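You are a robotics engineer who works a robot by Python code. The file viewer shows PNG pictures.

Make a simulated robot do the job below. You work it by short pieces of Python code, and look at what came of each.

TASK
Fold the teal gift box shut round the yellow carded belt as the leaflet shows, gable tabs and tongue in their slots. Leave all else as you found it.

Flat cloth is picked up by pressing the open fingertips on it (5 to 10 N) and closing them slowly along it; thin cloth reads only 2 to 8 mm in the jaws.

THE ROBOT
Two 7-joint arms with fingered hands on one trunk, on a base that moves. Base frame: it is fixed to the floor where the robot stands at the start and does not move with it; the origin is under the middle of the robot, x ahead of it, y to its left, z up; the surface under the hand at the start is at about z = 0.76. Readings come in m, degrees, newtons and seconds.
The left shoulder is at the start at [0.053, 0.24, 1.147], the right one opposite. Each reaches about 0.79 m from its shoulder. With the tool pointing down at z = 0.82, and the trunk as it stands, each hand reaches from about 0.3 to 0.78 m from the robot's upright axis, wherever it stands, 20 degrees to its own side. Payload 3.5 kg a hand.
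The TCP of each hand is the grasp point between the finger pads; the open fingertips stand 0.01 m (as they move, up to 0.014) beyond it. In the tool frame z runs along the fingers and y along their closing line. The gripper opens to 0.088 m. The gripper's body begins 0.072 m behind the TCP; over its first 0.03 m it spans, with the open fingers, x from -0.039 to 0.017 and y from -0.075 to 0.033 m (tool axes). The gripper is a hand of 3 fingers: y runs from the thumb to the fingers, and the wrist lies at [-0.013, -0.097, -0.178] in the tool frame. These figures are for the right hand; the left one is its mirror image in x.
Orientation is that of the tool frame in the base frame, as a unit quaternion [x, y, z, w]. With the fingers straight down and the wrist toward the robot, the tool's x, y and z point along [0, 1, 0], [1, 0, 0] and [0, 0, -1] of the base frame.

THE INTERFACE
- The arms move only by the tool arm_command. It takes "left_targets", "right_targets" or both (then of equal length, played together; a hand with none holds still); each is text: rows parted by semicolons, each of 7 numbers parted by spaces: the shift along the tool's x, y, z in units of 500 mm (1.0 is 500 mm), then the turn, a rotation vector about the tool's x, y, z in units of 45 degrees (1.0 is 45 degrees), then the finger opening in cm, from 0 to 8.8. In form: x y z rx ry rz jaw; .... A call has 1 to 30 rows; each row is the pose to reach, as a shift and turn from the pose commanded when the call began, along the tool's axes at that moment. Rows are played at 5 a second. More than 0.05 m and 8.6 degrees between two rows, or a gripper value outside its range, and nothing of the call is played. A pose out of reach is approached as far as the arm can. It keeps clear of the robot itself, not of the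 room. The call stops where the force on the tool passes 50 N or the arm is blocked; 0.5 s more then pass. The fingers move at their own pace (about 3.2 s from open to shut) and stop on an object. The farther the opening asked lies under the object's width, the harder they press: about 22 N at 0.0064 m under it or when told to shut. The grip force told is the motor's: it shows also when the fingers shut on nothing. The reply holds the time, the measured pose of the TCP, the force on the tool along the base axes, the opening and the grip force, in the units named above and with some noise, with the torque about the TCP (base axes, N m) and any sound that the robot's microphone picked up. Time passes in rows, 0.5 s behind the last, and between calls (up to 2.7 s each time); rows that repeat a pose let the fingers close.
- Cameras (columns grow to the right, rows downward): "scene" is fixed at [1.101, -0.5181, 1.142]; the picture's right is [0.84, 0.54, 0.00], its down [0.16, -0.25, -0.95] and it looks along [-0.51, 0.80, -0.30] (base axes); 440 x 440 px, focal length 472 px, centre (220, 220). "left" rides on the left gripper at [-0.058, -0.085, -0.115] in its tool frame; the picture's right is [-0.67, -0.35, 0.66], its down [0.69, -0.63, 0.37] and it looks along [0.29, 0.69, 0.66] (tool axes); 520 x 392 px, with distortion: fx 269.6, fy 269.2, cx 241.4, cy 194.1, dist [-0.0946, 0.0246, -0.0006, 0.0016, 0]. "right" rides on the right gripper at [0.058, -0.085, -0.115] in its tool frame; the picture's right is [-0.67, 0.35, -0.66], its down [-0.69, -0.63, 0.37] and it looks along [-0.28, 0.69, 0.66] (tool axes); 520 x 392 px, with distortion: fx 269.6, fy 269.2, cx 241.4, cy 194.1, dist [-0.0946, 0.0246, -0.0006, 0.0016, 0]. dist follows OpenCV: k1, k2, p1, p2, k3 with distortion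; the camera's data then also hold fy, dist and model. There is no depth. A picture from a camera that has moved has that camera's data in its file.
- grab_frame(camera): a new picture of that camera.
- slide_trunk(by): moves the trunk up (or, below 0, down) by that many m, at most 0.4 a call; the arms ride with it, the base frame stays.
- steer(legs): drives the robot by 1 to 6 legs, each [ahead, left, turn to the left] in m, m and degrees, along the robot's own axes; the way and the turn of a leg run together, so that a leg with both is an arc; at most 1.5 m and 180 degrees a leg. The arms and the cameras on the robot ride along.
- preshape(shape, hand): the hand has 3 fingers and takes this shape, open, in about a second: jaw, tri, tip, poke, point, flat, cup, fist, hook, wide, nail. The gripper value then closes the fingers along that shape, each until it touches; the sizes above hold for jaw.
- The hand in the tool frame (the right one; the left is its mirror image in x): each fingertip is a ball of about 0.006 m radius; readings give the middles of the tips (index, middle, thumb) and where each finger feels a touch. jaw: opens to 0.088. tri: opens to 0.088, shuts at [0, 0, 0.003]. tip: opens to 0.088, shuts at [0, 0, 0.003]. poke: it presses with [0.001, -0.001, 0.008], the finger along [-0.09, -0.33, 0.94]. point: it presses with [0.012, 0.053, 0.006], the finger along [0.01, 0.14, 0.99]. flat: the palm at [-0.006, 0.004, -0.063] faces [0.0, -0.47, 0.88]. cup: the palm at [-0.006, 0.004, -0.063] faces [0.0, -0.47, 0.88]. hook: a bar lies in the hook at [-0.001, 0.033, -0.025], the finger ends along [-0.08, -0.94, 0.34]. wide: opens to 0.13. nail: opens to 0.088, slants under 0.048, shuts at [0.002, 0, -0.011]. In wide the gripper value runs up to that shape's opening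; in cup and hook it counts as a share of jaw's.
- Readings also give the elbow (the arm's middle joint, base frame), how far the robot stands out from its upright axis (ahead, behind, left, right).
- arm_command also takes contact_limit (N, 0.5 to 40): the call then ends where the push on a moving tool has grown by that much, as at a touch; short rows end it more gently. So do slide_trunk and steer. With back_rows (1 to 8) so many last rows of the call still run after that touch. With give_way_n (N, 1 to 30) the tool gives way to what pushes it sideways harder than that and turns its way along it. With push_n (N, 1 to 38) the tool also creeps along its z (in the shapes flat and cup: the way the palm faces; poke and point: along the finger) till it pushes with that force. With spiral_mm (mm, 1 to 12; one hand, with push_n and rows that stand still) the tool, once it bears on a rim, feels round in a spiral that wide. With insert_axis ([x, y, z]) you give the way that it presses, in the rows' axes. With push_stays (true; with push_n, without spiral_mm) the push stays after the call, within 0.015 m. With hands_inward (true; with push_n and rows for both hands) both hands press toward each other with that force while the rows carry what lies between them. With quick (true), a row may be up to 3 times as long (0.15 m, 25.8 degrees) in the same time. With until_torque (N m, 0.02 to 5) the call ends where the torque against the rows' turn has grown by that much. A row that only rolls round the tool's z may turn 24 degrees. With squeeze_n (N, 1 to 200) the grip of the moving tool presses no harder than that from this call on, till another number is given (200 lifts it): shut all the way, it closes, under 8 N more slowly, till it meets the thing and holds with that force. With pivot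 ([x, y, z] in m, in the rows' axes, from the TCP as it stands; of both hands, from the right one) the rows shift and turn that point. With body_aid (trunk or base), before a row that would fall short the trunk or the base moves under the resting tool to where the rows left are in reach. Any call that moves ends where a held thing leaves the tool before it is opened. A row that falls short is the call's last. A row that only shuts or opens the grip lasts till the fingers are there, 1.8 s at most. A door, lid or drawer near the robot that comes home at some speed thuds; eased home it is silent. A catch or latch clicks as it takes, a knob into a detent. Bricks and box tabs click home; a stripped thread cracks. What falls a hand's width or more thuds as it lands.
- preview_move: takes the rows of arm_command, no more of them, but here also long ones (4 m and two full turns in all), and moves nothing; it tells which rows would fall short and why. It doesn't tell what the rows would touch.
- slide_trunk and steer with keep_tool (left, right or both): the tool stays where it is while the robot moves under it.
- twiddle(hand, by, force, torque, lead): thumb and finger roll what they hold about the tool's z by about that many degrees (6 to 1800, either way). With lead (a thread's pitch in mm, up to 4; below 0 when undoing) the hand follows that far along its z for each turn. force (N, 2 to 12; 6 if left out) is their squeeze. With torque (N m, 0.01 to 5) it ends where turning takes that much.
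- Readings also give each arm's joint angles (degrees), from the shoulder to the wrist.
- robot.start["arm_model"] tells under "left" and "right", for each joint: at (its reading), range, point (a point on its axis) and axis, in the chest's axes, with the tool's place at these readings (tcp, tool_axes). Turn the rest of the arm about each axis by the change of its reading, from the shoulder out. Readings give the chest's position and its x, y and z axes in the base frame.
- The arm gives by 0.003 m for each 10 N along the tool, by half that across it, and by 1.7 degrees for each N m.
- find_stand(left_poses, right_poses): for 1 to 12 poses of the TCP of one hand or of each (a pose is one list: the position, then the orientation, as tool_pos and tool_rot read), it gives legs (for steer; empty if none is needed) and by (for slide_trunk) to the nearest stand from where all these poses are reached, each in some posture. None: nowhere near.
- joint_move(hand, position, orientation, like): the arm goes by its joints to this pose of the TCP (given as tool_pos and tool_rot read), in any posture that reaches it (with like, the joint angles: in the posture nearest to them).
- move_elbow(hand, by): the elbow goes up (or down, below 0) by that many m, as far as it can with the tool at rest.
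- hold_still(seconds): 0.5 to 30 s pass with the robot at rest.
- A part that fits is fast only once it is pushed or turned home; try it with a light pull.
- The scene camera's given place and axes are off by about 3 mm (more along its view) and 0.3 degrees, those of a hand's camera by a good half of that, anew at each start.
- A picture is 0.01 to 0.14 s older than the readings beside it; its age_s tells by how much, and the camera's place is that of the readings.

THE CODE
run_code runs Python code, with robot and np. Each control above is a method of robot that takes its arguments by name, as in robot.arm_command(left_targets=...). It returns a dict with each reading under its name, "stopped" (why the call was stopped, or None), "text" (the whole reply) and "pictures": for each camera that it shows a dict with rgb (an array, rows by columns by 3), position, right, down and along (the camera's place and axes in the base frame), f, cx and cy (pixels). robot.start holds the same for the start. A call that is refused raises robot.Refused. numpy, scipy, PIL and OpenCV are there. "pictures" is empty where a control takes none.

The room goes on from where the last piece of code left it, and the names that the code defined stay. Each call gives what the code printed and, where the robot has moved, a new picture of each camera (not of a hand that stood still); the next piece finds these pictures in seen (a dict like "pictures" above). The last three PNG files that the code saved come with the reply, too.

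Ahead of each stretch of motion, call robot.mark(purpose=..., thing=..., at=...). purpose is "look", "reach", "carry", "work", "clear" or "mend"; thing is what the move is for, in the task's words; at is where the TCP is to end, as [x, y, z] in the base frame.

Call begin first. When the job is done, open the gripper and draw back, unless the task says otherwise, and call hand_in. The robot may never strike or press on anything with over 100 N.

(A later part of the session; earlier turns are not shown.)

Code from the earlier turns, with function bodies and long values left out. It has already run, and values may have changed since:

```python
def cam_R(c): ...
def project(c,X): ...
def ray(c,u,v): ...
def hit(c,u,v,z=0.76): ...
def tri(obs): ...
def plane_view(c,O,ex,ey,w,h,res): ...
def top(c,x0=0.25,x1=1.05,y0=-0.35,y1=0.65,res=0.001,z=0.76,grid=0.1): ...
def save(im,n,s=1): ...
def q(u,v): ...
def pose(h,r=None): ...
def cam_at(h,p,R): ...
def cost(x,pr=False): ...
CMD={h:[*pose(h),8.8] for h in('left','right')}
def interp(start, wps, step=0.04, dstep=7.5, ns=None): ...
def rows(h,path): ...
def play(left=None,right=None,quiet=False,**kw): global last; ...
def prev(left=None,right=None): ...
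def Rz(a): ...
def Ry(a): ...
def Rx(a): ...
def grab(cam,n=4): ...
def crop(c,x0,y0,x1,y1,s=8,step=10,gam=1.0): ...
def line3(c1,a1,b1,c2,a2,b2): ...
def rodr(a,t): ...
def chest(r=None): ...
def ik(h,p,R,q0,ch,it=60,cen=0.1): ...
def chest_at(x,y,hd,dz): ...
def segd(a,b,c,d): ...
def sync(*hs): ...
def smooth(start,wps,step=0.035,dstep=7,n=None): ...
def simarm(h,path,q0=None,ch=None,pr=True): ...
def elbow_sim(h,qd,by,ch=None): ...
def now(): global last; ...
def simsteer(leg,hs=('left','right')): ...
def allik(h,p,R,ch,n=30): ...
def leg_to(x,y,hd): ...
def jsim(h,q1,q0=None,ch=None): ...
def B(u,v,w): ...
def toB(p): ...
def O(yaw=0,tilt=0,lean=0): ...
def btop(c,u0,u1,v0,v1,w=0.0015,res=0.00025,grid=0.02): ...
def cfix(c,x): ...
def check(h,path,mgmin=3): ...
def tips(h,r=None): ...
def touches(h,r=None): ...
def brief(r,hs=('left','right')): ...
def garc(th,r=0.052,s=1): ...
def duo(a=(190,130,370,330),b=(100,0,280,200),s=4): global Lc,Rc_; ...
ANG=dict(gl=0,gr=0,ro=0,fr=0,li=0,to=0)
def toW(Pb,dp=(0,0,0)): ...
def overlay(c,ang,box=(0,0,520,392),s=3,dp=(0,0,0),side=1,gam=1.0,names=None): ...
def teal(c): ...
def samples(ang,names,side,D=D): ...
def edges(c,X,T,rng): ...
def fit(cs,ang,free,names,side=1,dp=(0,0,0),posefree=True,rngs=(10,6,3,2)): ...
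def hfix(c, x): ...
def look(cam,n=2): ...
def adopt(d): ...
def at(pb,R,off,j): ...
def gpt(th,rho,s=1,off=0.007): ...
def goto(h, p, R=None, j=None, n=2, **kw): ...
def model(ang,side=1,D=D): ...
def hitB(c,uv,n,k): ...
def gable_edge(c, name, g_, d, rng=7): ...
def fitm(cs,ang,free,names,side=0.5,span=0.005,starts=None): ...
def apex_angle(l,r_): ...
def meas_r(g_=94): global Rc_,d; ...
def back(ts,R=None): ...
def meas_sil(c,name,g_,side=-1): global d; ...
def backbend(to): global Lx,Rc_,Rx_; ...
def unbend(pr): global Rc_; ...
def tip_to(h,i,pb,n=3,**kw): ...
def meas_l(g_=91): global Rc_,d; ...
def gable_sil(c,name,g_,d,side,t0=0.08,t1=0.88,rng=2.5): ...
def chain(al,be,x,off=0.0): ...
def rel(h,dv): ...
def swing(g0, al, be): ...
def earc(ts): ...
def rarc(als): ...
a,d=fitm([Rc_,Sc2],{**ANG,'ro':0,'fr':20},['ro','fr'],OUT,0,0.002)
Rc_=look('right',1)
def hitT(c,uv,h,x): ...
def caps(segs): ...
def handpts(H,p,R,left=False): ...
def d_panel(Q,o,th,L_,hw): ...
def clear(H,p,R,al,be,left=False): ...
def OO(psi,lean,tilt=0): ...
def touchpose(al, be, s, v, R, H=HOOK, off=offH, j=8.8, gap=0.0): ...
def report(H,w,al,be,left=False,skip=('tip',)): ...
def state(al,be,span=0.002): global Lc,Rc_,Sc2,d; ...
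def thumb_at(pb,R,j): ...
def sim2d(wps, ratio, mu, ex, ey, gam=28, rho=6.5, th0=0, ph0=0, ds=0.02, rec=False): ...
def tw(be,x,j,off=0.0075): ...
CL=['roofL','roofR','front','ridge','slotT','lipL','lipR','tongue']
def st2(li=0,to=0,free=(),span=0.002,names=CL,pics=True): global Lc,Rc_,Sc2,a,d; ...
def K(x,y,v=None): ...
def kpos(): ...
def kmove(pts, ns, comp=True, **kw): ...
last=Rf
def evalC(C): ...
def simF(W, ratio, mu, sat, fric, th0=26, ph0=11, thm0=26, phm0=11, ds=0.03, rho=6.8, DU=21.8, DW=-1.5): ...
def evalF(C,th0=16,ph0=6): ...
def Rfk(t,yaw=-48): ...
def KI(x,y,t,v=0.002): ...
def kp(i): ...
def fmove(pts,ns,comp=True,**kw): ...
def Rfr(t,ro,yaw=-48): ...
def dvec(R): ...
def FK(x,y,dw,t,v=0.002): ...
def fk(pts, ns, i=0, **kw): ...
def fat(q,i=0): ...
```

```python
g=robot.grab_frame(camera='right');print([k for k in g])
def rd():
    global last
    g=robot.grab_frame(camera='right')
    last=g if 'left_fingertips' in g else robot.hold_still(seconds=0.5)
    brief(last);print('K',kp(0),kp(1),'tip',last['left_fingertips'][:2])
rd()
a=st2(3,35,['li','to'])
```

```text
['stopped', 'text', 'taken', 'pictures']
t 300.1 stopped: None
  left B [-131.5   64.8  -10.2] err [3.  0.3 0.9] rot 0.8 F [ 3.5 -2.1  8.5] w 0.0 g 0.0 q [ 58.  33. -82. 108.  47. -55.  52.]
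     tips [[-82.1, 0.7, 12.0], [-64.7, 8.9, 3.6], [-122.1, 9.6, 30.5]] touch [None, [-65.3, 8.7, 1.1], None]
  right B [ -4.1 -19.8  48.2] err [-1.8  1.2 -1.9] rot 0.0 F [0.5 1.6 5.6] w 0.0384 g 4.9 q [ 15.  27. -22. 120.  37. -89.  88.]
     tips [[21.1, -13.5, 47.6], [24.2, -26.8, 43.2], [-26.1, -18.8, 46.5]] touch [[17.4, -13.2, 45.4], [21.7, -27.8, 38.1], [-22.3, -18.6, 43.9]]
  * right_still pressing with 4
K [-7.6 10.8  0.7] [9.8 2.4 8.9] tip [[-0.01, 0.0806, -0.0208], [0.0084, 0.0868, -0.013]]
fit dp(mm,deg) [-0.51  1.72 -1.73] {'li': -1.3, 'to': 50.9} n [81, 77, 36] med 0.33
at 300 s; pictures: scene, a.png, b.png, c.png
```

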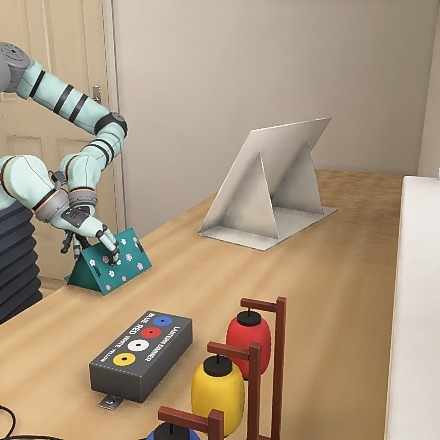

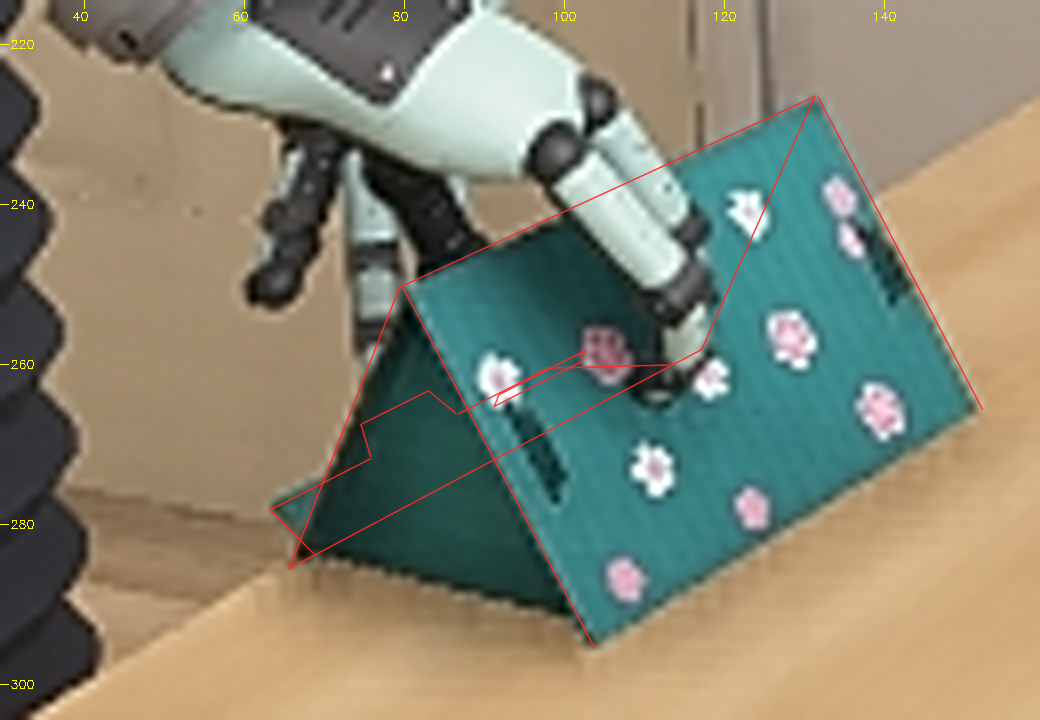

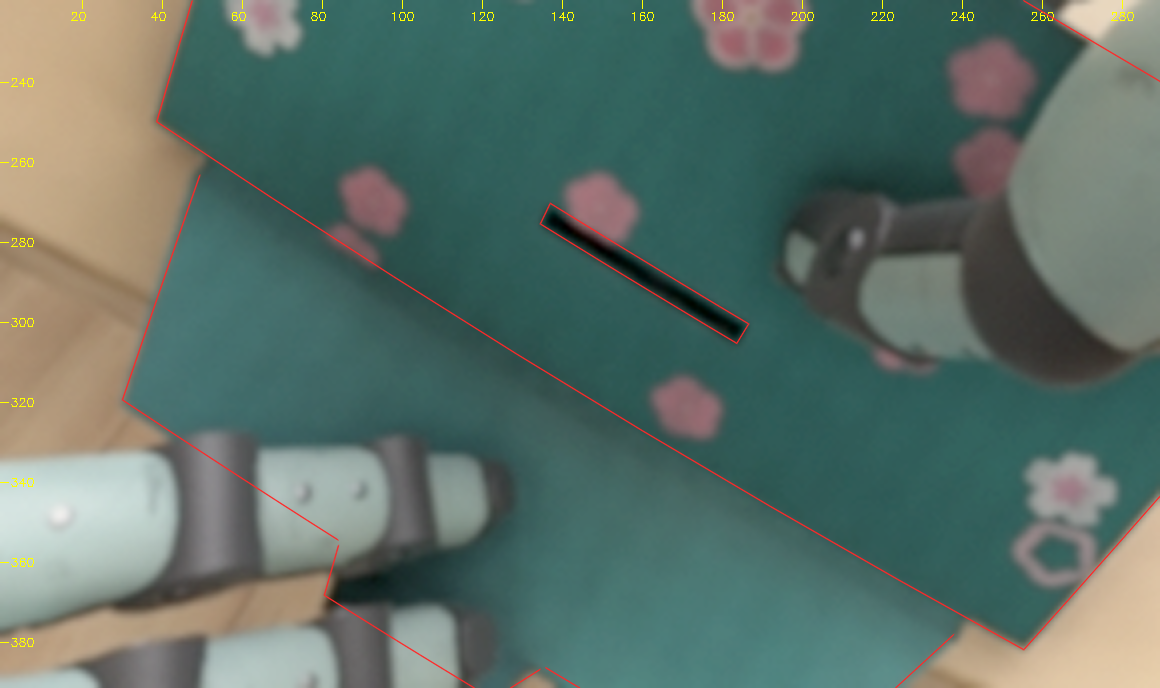

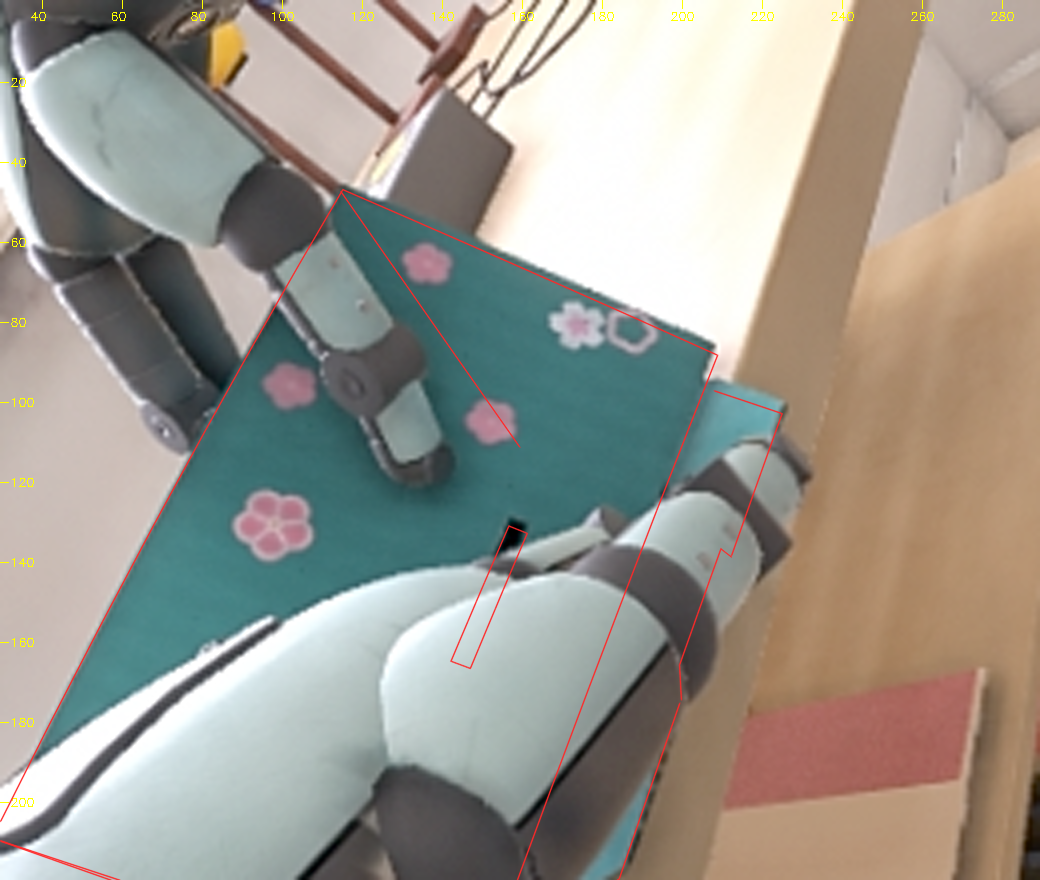

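```python
adopt(d)
def fk(pts,ns,i=0,comp=1.0,off=None,**kw):
    off=np.array(last['left_fingertips'][i] if off is None else off);p,R=pose('left');c0=CMD['left'][0]+CMD['left'][1].apply(off)
    CMD['left'][0]=CMD['left'][0]+comp*(p+R.apply(off)-c0)
    s0=(CMD['left'][0]+CMD['left'][1].apply(off),CMD['left'][1],8.8)
    pl=interp(s0,[(B(-0.0745+q[0]/1000,(q[4] if len(q)>4 else 2)/1000,0.0012+q[1]/1000),Rfr(q[2],q[3]),8.8) for q in pts],ns=ns)
    r=play(left=[(p-R.apply(off),R,j) for p,R,j in pl],**kw);brief(r,['right']);print('K',kp(0),kp(1),'tip',r['left_fingertips'][:2]);return r
robot.mark(purpose='reach',thing='tongue of the teal gift box',at=fat((-17,5,2,9)))
r=fk([(-10,13.5,0,0,0),(-17,11,1,5,0),(-17,5,2,9,0)],[2,2,2],comp=0.3,off=(-0.0097,0.0801,-0.0195))
a=st2(3,45,['li','to'])
```

```text
t 301.8 stopped: None
  left B [-127.3   74.   -12.7] err [0.3 1.7 0.3] rot 0.6 F [-1.3  3.2  5.9] w 0.0 g 0.0 q [ 60.  35. -85. 108.  44. -51.  41.]
     tips [[-91.2, 1.3, 8.5], [-70.3, 8.1, 4.2], [-131.8, 14.8, 22.7]] touch [None, [-69.5, 8.4, 0.9], None]
  * right_still pressing with 4
t 301.8 stopped: None
  right B [ -2.9 -21.6  48.5] err [-1.8  1.2 -1.6] rot 0.1 F [ 1.7 -1.   5.6] w 0.0384 g 5.2 q [ 15.  27. -22. 120.  37. -89.  88.]
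     tips [[22.1, -14.6, 47.8], [25.6, -27.8, 43.5], [-25.0, -21.3, 46.8]] touch [[18.8, -16.0, 45.8], [23.0, -28.3, 38.4], [-21.2, -19.9, 44.7]]
  * right_still pressing with 4
K [-16.7   7.3   1.3] [4.2 3.  8.1] tip [[-0.01, 0.0806, -0.0208], [0.0102, 0.0871, -0.0136]]
fit dp(mm,deg) [ 0.24 -0.17 -0.18] {'li': -5.6, 'to': 39.4} n [79, 73, 48] med 0.33
at 302 s; pictures: scene, left, a.png, b.png, c.png
```

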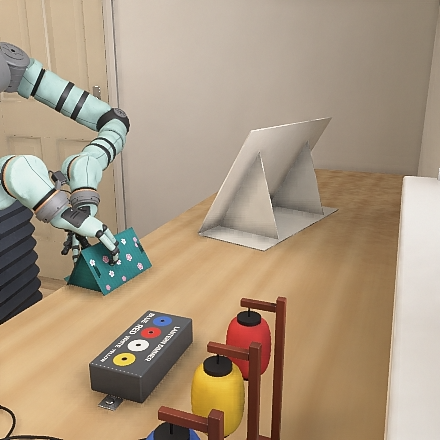

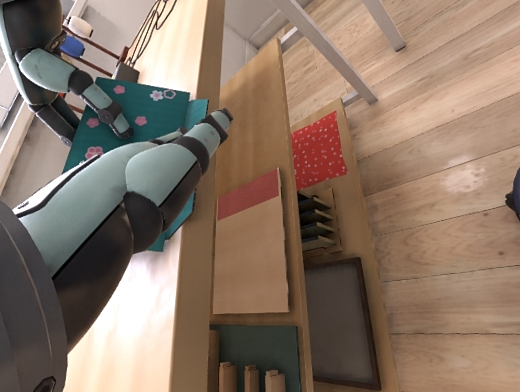

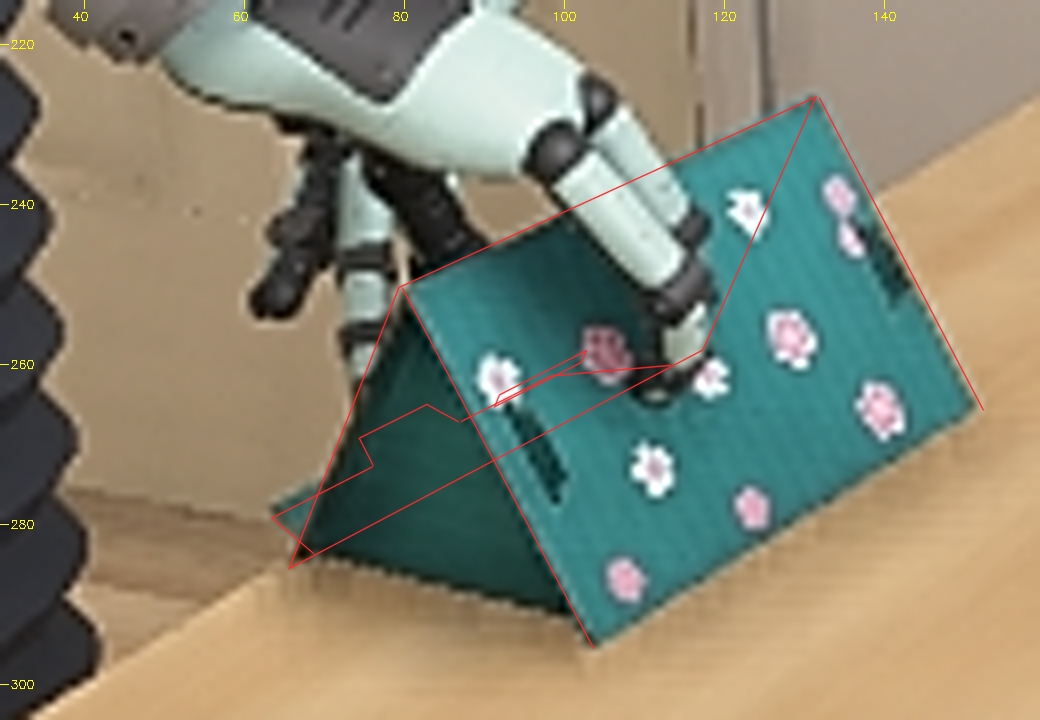

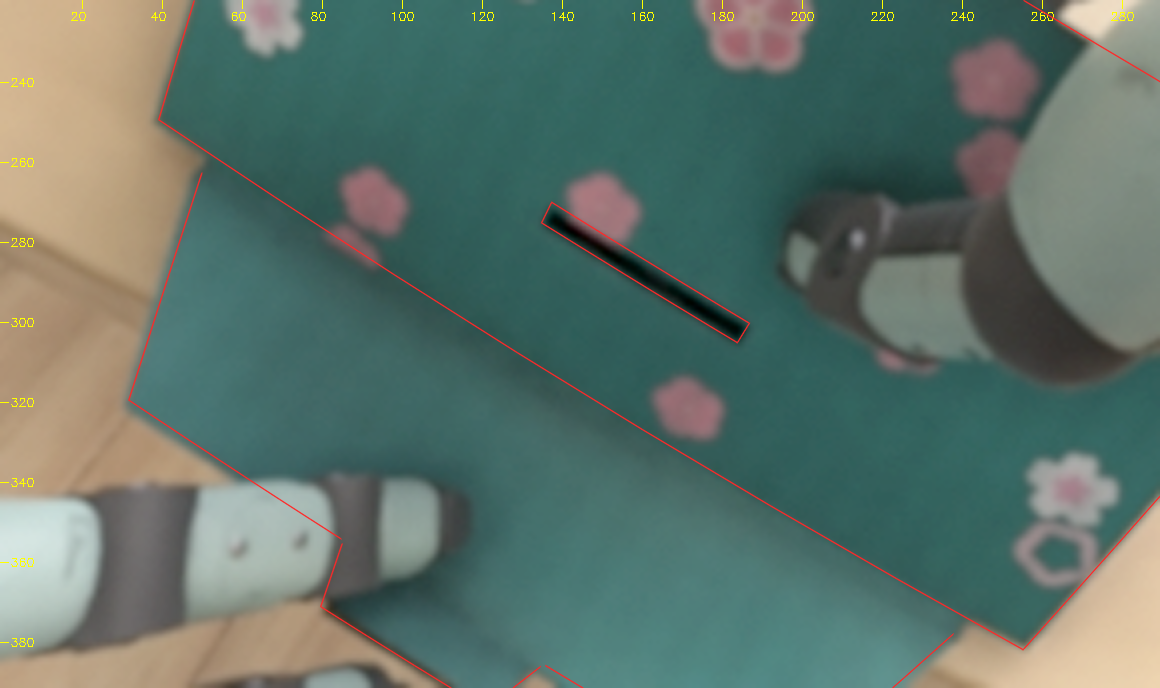

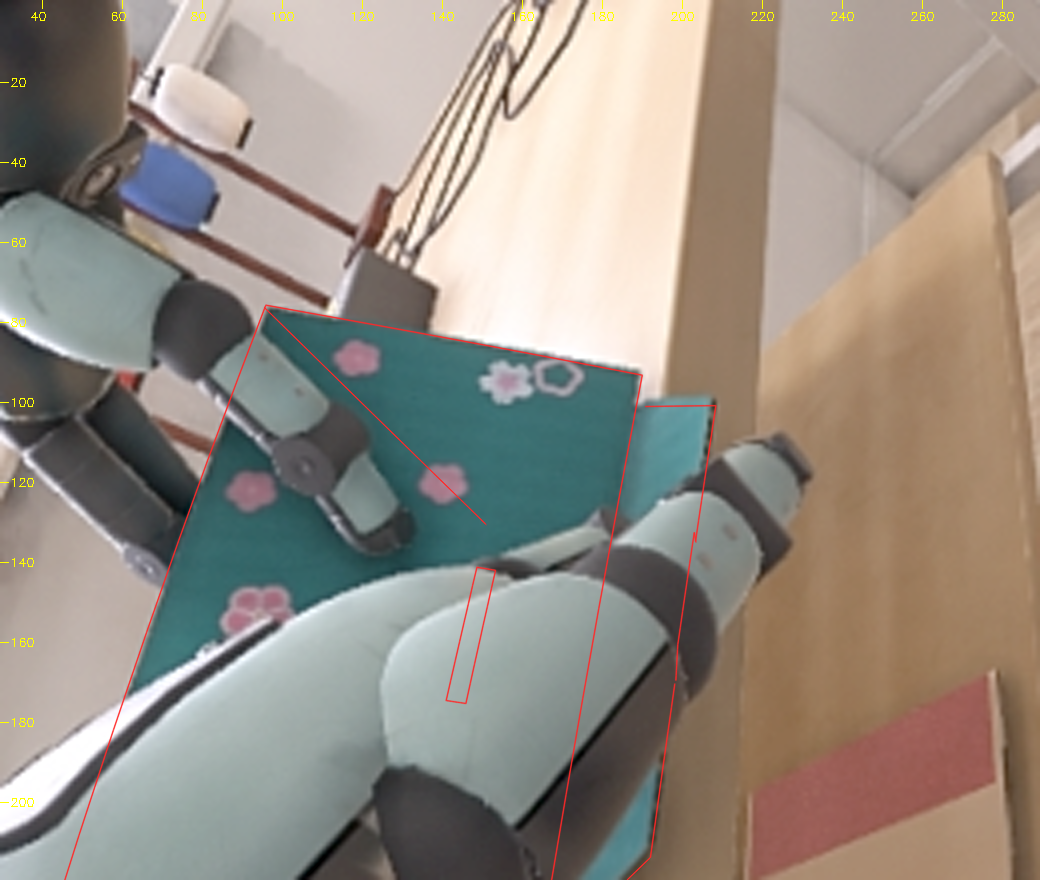

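```python
print(dvec(Rfr(5,34)))
robot.mark(purpose='reach',thing='tongue of the teal gift box',at=fat((-15.5,3,5,34)))
r=fk([(-15.5,3,5,34,1)],[4],comp=0.5)
a=st2(3,40,['li','to'],pics=False);save(overlay(Rc_,a,(0,220,290,392),4,dp=d,side=0,gam=.7,names=CL),'b.png')
```

```text
[22.2999  0.0391  2.2003]
t 303.2 stopped: None
  left B [-96.4  83.4  -6.9] err [ 0.5 -0.6 -1.7] rot 0.3 F [-0.2  1.5  2.8] w 0.0 g 0.1 q [ 67.  34. -92. 107.  36. -48.  26.]
     tips [[-89.4, 0.4, 2.8], [-68.5, -0.2, 6.2], [-127.0, 24.0, 10.8]] touch [None, [-68.9, -1.1, 1.6], None]
  * right_still pressing with 4
t 303.2 stopped: None
  right B [ -3.  -21.5  48.4] err [-1.9  1.3 -1.7] rot 0.1 F [0.7 0.5 5. ] w 0.0384 g 4.7 q [ 15.  27. -22. 120.  37. -89.  88.]
     tips [[22.0, -14.5, 47.7], [25.5, -27.7, 43.4], [-25.0, -21.2, 46.7]] touch [[18.7, -15.7, 44.7], [23.3, -28.1, 37.7], [-21.5, -21.0, 44.4]]
  * right_still pressing with 4
K [-14.9   1.6   0.4] [ 6.   5.  -0.2] tip [[-0.01, 0.0806, -0.0208], [0.0094, 0.0873, -0.0154]]
fit dp(mm,deg) [-0.14 -0.37  0.18] {'li': -2.7, 'to': 46.9} n [86, 72, 27] med 0.47
at 303 s; pictures: scene, left, b.png
```

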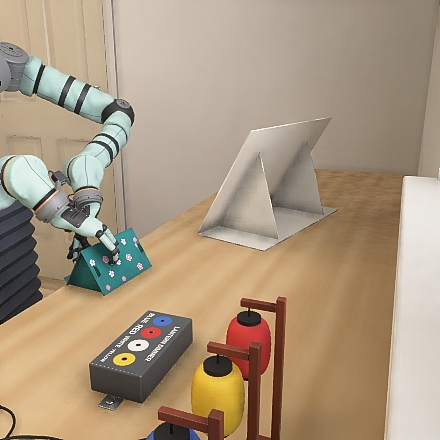

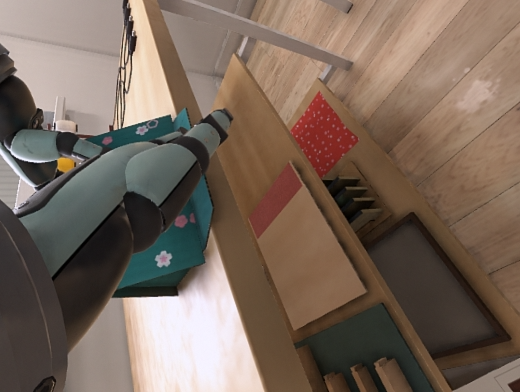

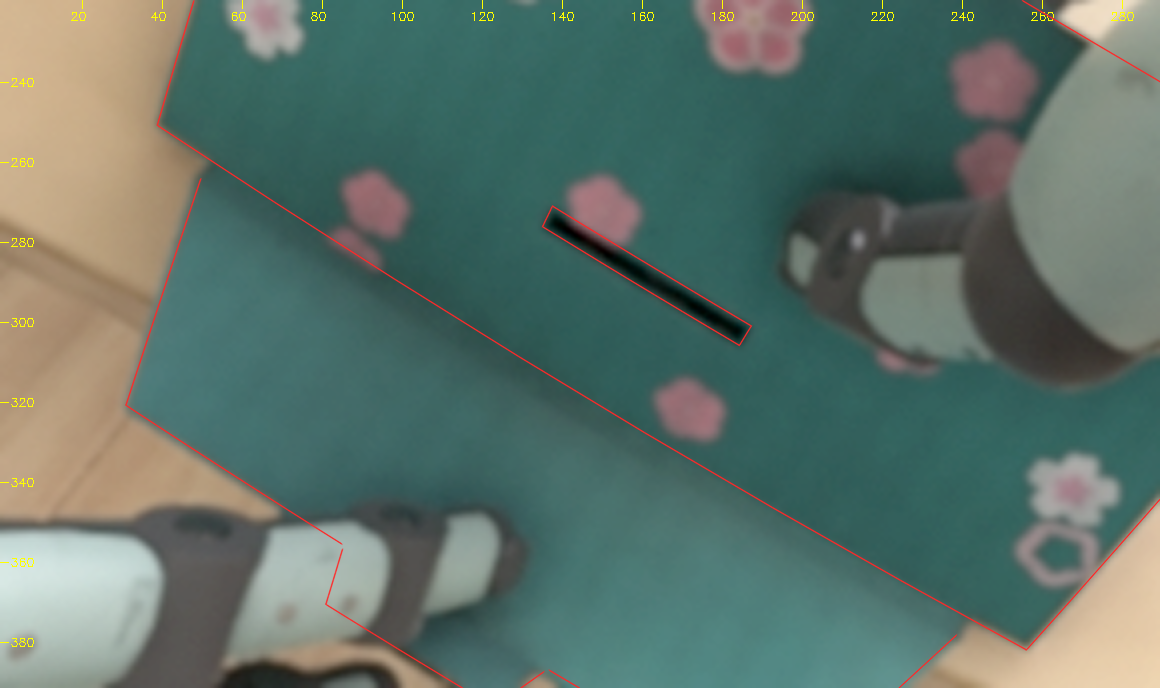

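```python
robot.mark(purpose='work',thing='tongue of the teal gift box',at=fat((-3.5,6,5,26)))
r=fk([(-12.5,2.5,5,34,1),(-8.5,5,5,30,1),(-3.5,6,5,26,1)],[2,3,3],comp=1.0,contact_limit=9)
a=st2(3,110,['li','to'])
```

```text
t 305.3 stopped: None
  left B [-95.9  82.7  -8.7] err [-2.   0.6 -1.5] rot 0.7 F [-2.8  0.6  1. ] w 0.0 g 0.1 q [ 66.  34. -90. 106.  39. -48.  29.]
     tips [[-81.7, 0.1, 4.3], [-59.1, 0.8, 6.9], [-119.8, 22.1, 14.5]] touch [[-76.0, -3.3, 6.0], None, None]
  * right_still pressing with 4
t 305.3 stopped: None
  right B [ -2.8 -21.7  48.7] err [-1.7  1.1 -1.4] rot 0.1 F [ 2.3 -0.2  3.6] w 0.0383 g 3.9 q [ 15.  27. -22. 120.  37. -90.  88.]
     tips [[22.1, -14.7, 48.0], [25.4, -27.7, 42.6], [-24.9, -21.4, 47.0]] touch [[18.7, -15.9, 45.6], [23.9, -28.3, 38.0], [-20.7, -21.1, 44.4]]
  * right_still pressing with 4
K [-7.2  3.1  0.1] [15.4  5.7  0.8] tip [[-0.0115, 0.0815, -0.0204], [0.0092, 0.0894, -0.0152]]
fit dp(mm,deg) [-0.06 -0.55  0.27] {'li': 1.8, 'to': 83.3} n [83, 71, 23] med 0.45
at 305 s; pictures: scene, left, a.png, b.png, c.png
```

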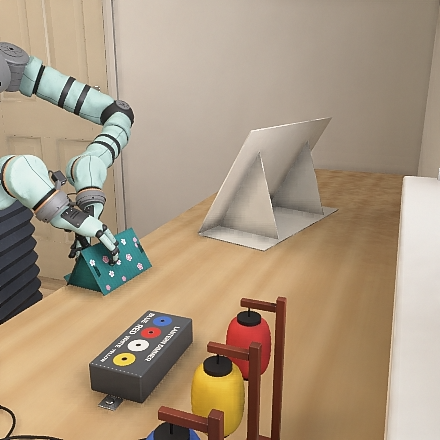

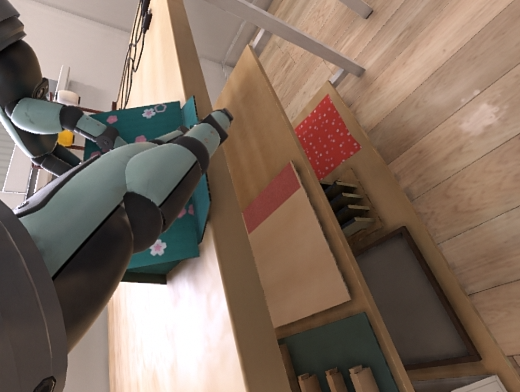

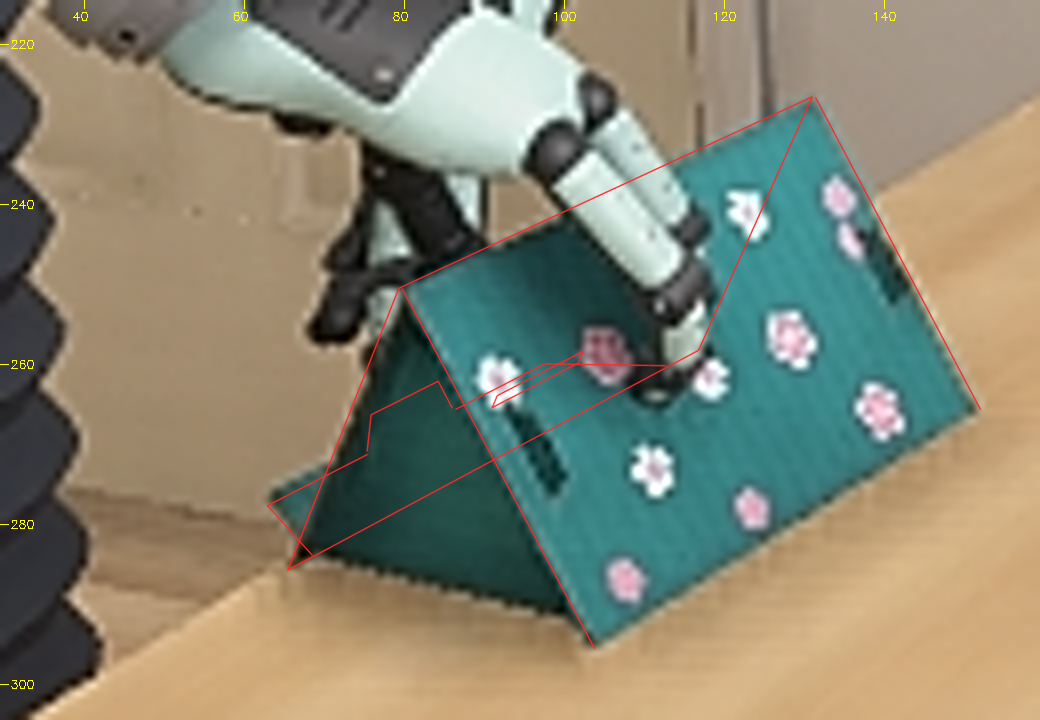

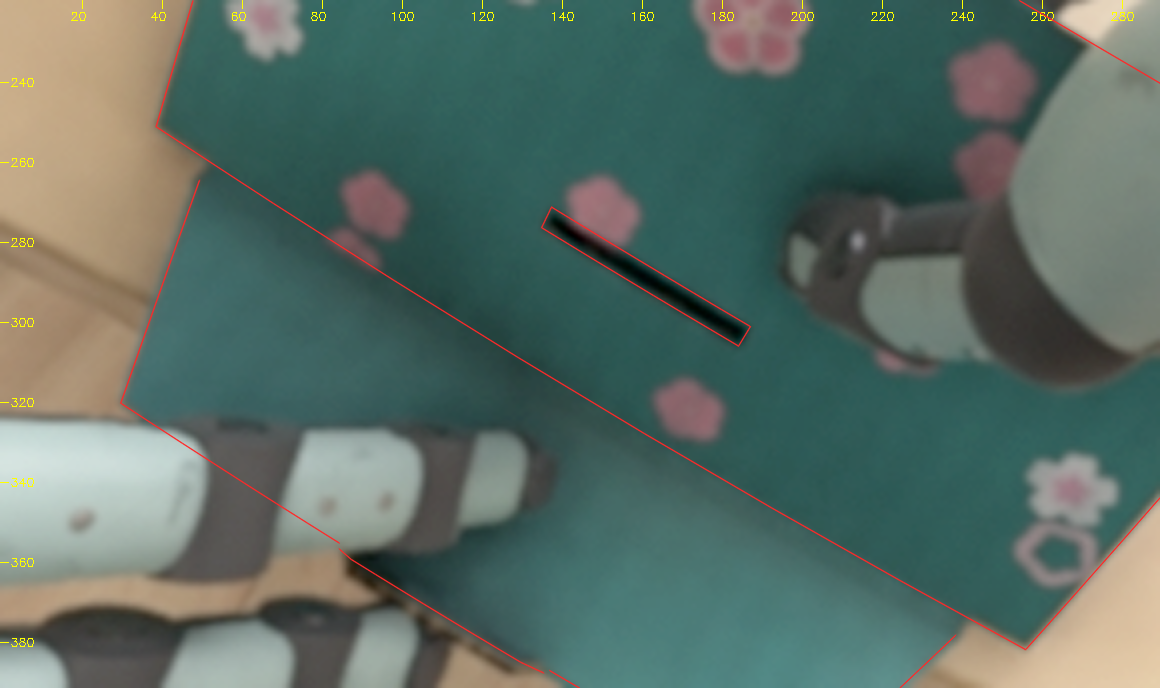

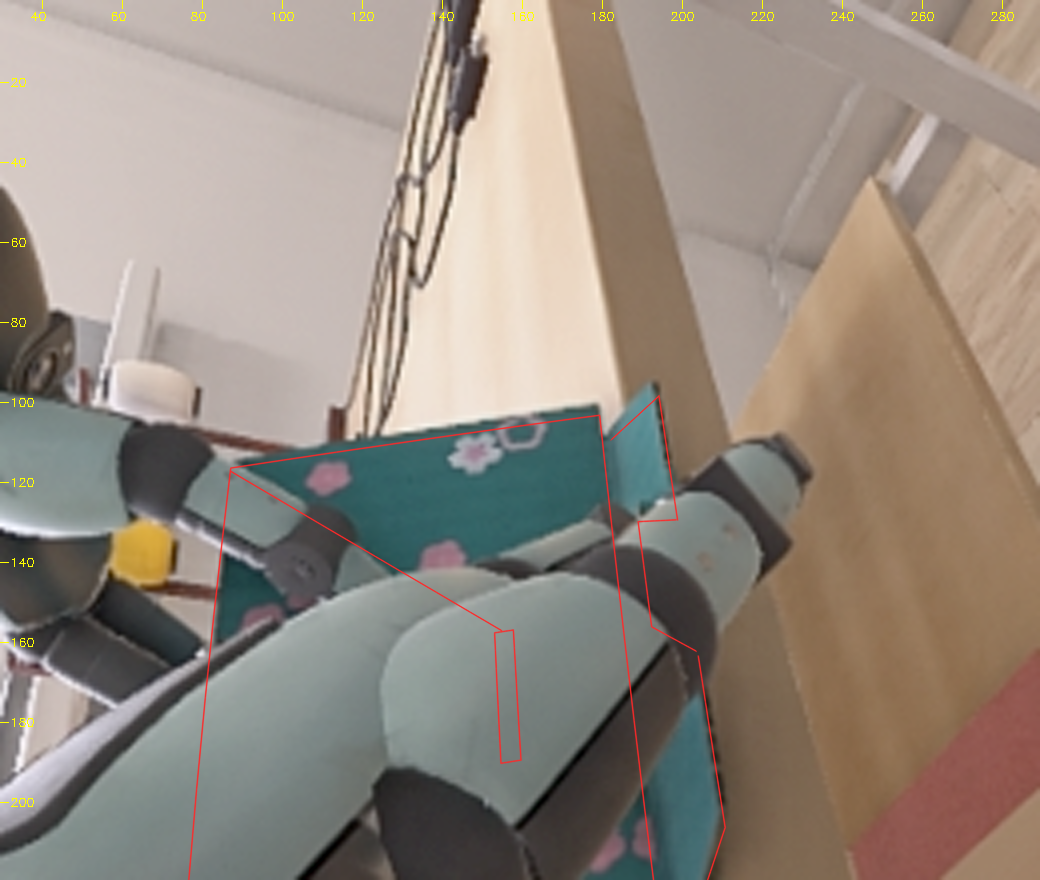

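```python
print(dvec(Rfr(5,10)))
robot.mark(purpose='work',thing='tongue of the teal gift box',at=fat((-10,6.5,5,10)))
r=fk([(-10,6.5,5,10,1)],[4],comp=1.0)
a=st2(3,65,['li','to'],pics=False);save(overlay(Rc_,a,(0,220,290,392),4,dp=d,side=0,gam=.7,names=CL),'b.png')
```

```text
[22.0652  5.4956 -0.9308]
t 306.6 stopped: None
  left B [-116.6   75.8  -12.4] err [ 1.1 -0.2  1.2] rot 0.6 F [-1.7 -1.7  0.8] w 0.0806 g 0.0 q [ 60.  35. -85. 108.  41. -51.  40.]
     tips [[-81.8, 2.7, 8.4], [-61.6, 5.9, 7.2], [-124.0, 15.9, 21.3]] touch [[-75.9, -0.1, 7.6], [-61.4, 5.8, 3.5], None]
  * right_still pressing with 4
t 306.6 stopped: None
  right B [ -2.7 -21.8  48.6] err [-1.5  1.  -1.5] rot 0.1 F [2.1 1.  3.2] w 0.0383 g 4.1 q [ 15.  27. -22. 120.  37. -89.  88.]
     tips [[22.3, -14.8, 47.9], [25.6, -27.8, 42.5], [-24.7, -21.5, 46.9]] touch [[18.9, -15.8, 45.2], [23.6, -28.3, 37.9], [-20.3, -21.3, 45.3]]
  * right_still pressing with 4
K [-7.3  7.2  2.7] [12.9  6.   5.9] tip [[-0.0087, 0.0807, -0.0201], [0.0092, 0.0894, -0.0152]]
fit dp(mm,deg) [ 0.4  -0.4  -0.11] {'li': 7.2, 'to': 92.5} n [85, 69, 50] med 0.48
at 307 s; pictures: scene, left, b.png
```

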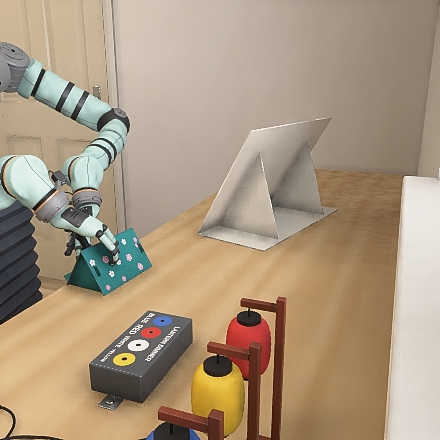

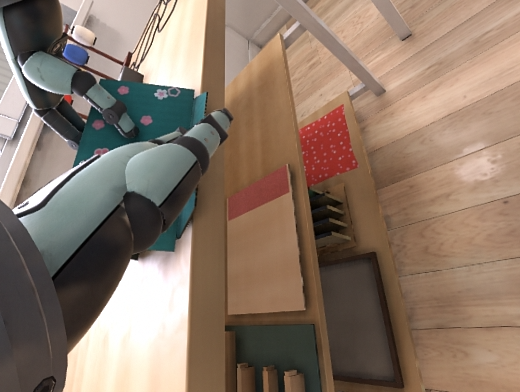

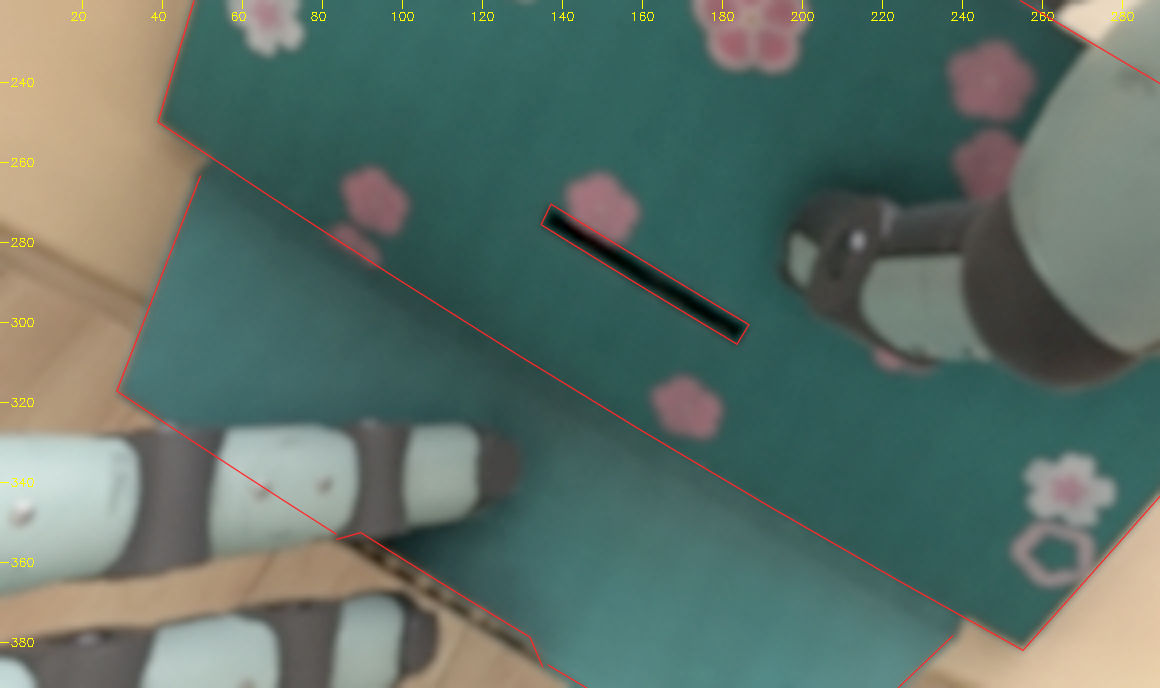

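```python
print(dvec(Rfr(4,0)))
robot.mark(purpose='work',thing='tongue of the teal gift box',at=fat((0,9,4,2)))
r=fk([(-5,9,4,3,2),(0,9,4,2,2)],[3,3],comp=1.0,contact_limit=9)
a=st2(3,130,['li','to'],pics=False);save(overlay(Rc_,a,(0,220,290,392),4,dp=d,side=0,gam=.7,names=CL[:-1]),'b.png')
```

```text
[19.419   5.5121 -3.5541]
t 308.3 stopped: None
  left B [-117.    69.   -13.4] err [ 1.4 -0.3 -0.6] rot 0.6 F [-2.   0.6  1.7] w 0.0806 g 0.1 q [ 59.  34. -83. 106.  45. -51.  44.]
     tips [[-73.4, 1.2, 11.8], [-53.7, 6.4, 5.8], [-115.4, 11.5, 24.9]] touch [[-70.5, 0.6, 7.3], [-54.6, 6.5, 1.0], None]
  * right_still pressing with 4
t 308.3 stopped: None
  right B [ -2.7 -21.8  48.6] err [-1.5  1.  -1.5] rot 0.1 F [ 2.2 -0.3  4.1] w 0.0383 g 4.1 q [ 15.  27. -22. 120.  37. -89.  88.]
     tips [[22.3, -14.8, 48.0], [25.6, -27.8, 42.5], [-24.7, -21.5, 46.9]] touch [[19.3, -15.3, 45.7], [23.2, -28.1, 37.7], [-20.8, -21.2, 45.3]]
  * right_still pressing with 4
K [ 1.1 10.6  1.2] [20.8  4.6  6.4] tip [[-0.0088, 0.0809, -0.0228], [0.0092, 0.0894, -0.0152]]
fit dp(mm,deg) [ 0.44 -0.46 -0.19] {'li': 0.7, 'to': 85.9} n [84, 75, 46] med 0.49
at 308 s; pictures: scene, left, b.png
```

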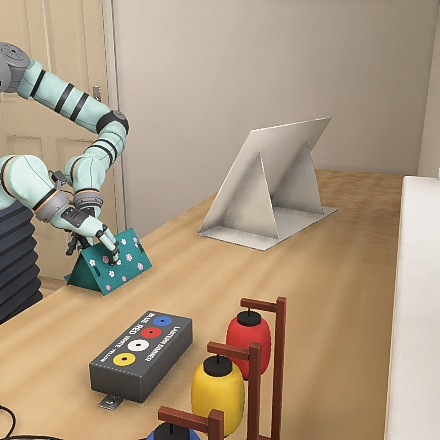

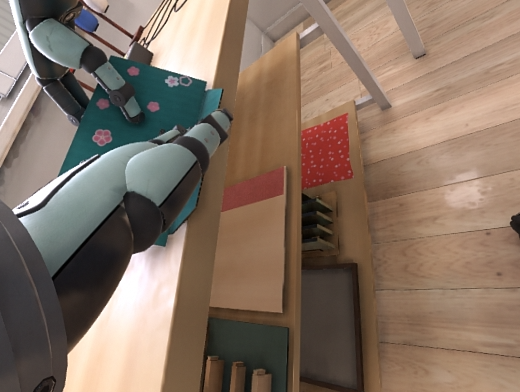

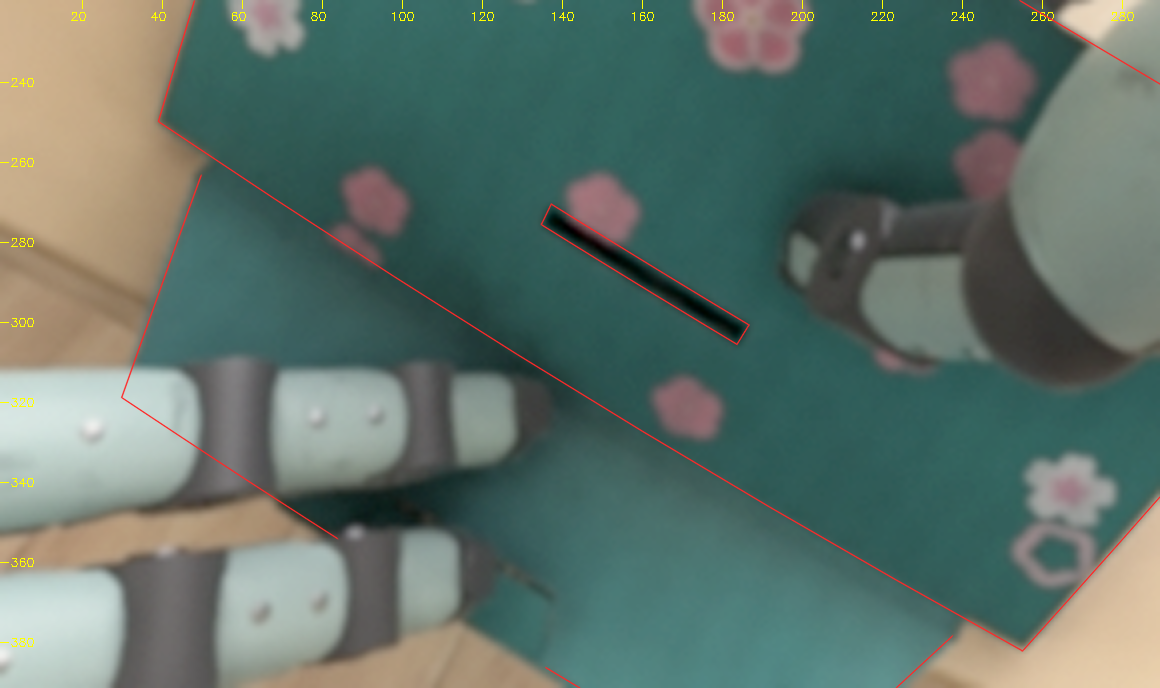

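```python
print(dvec(Rfr(15,24)))
robot.mark(purpose='work',thing='tongue of the teal gift box',at=fat((4,3.5,15,24)))
r=fk([(3.2,7.5,9,12,1),(4,3.5,15,24,1)],[3,3],comp=1.0,contact_limit=8)
a=st2(0,165,['li'],pics=False,names=CL[:-1]);save(overlay(Rc_,a,(0,220,290,392),4,dp=d,side=0,gam=.7,names=CL[:-1]),'b.png')
```

```text
[21.131   0.2973  2.7207]
t 310.3 stopped: None
  left B [-87.8  82.2 -15.3] err [-2.   0.7  0.8] rot 0.6 F [-0.2 -0.6  1.3] w 0.0806 g 0.0 q [ 58.  34. -87. 106.  21. -48.  34.]
     tips [[-73.3, 1.2, 5.3], [-51.9, 1.8, 8.3], [-113.6, 21.6, 5.8]] touch [[-72.4, 0.4, 1.3], None, None]
  * right_still pressing with 4
t 310.3 stopped: None
  right B [ -2.8 -21.8  48.6] err [-1.6  1.  -1.5] rot 0.1 F [ 1.6 -0.1  4.6] w 0.0383 g 3.9 q [ 15.  27. -22. 120.  37. -89.  88.]
     tips [[22.2, -14.8, 47.9], [25.5, -27.8, 42.5], [-24.8, -21.5, 46.9]] touch [[19.3, -15.8, 45.6], [23.2, -28.8, 38.1], [-20.9, -20.5, 44.6]]
  * right_still pressing with 4
K [1.2 4.1 1.2] [22.6  7.1  1.8] tip [[-0.0094, 0.0812, -0.0226], [0.0092, 0.0894, -0.0152]]
fit dp(mm,deg) [ 0.14 -0.59 -0.26] {'li': -2.6} n [82, 69, 37] med 0.49
at 310 s; pictures: scene, left, b.png
```

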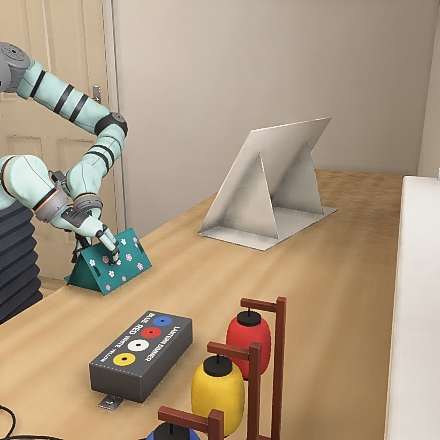

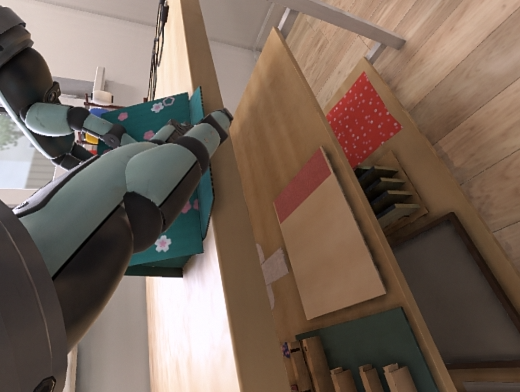

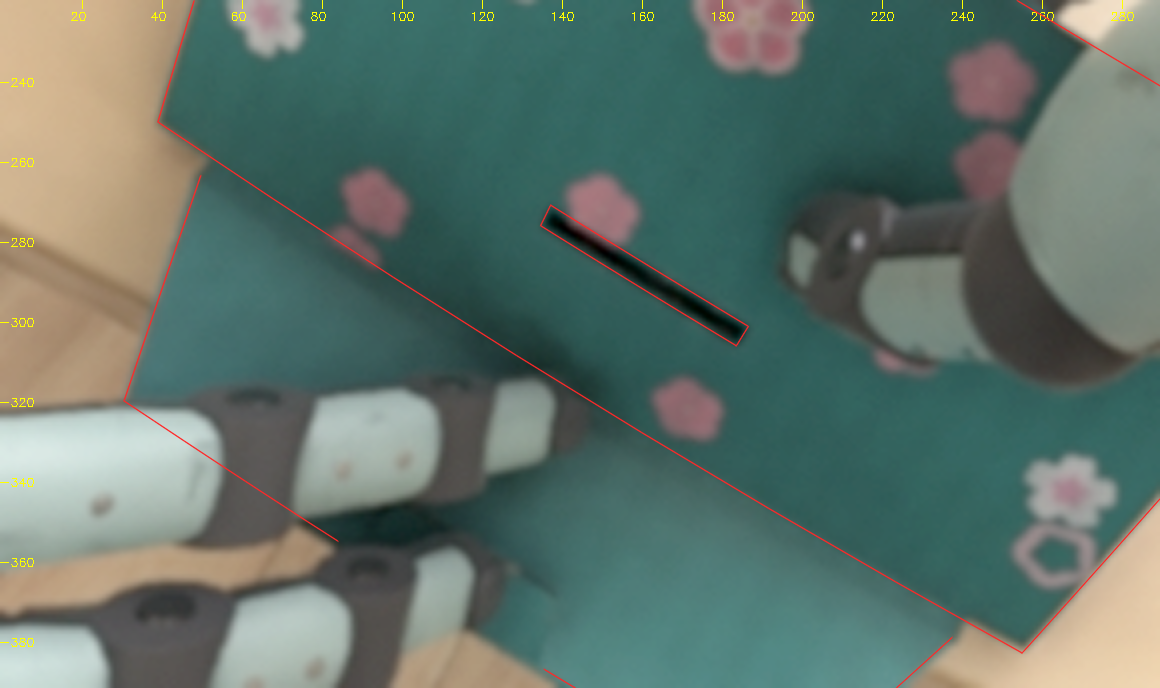

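```python
for t in(130,145,160,172):
    T_=model({**ANG,'li':-2,'to':t},0)['tongue'];print(t,project(Rc_,toW(T_,d))[2].round(1))
robot.mark(purpose='work',thing='tongue of the teal gift box',at=fat((4,1.5,17,33)))
r=fk([(4,1.5,17,33,1)],[3],comp=1.0,contact_limit=7)
a=st2(0,165,['li'],pics=False,names=CL[:-1]);save(crop(look('right',5),60,320,190,392,9,10,0.6),'b.png')
```

```text
130 [135.5 372.7]
145 [137.3 369.8]
160 [138.5 367.8]
172 [139. 367.]
t 311.6 stopped: None
  left B [-75.7  84.   -8.5] err [ 0.2 -0.6  2.1] rot 0.6 F [-3.2  0.5  5.3] w 0.0 g 0.0 q [ 60.  34. -88. 106.  16. -47.  29.]
     tips [[-71.2, 0.3, 5.0], [-49.8, -1.2, 10.9], [-108.8, 24.5, 3.7]] touch [[-70.9, -1.2, 1.4], None, None]
  * right_still pressing with 4
t 311.6 stopped: None
  right B [ -2.9 -21.9  48.8] err [-1.7  0.9 -1.3] rot 0.2 F [ 2.8 -0.2  4.4] w 0.0383 g 4.7 q [ 15.  27. -22. 120.  37. -89.  88.]
     tips [[22.1, -14.9, 48.2], [25.3, -27.9, 42.7], [-24.9, -21.6, 47.1]] touch [[18.8, -16.1, 45.7], [24.0, -28.4, 38.7], [-20.8, -21.2, 44.9]]
  * right_still pressing with 4
K [3.3 3.8 0.3] [24.7  9.7 -1.2] tip [[-0.0101, 0.0812, -0.0225], [0.0092, 0.0894, -0.0152]]
fit dp(mm,deg) [-0.84  1.63  0.1 ] {'li': -3.9} n [78, 83, 22] med 0.51
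at 312 s; pictures: scene, left, b.png
```

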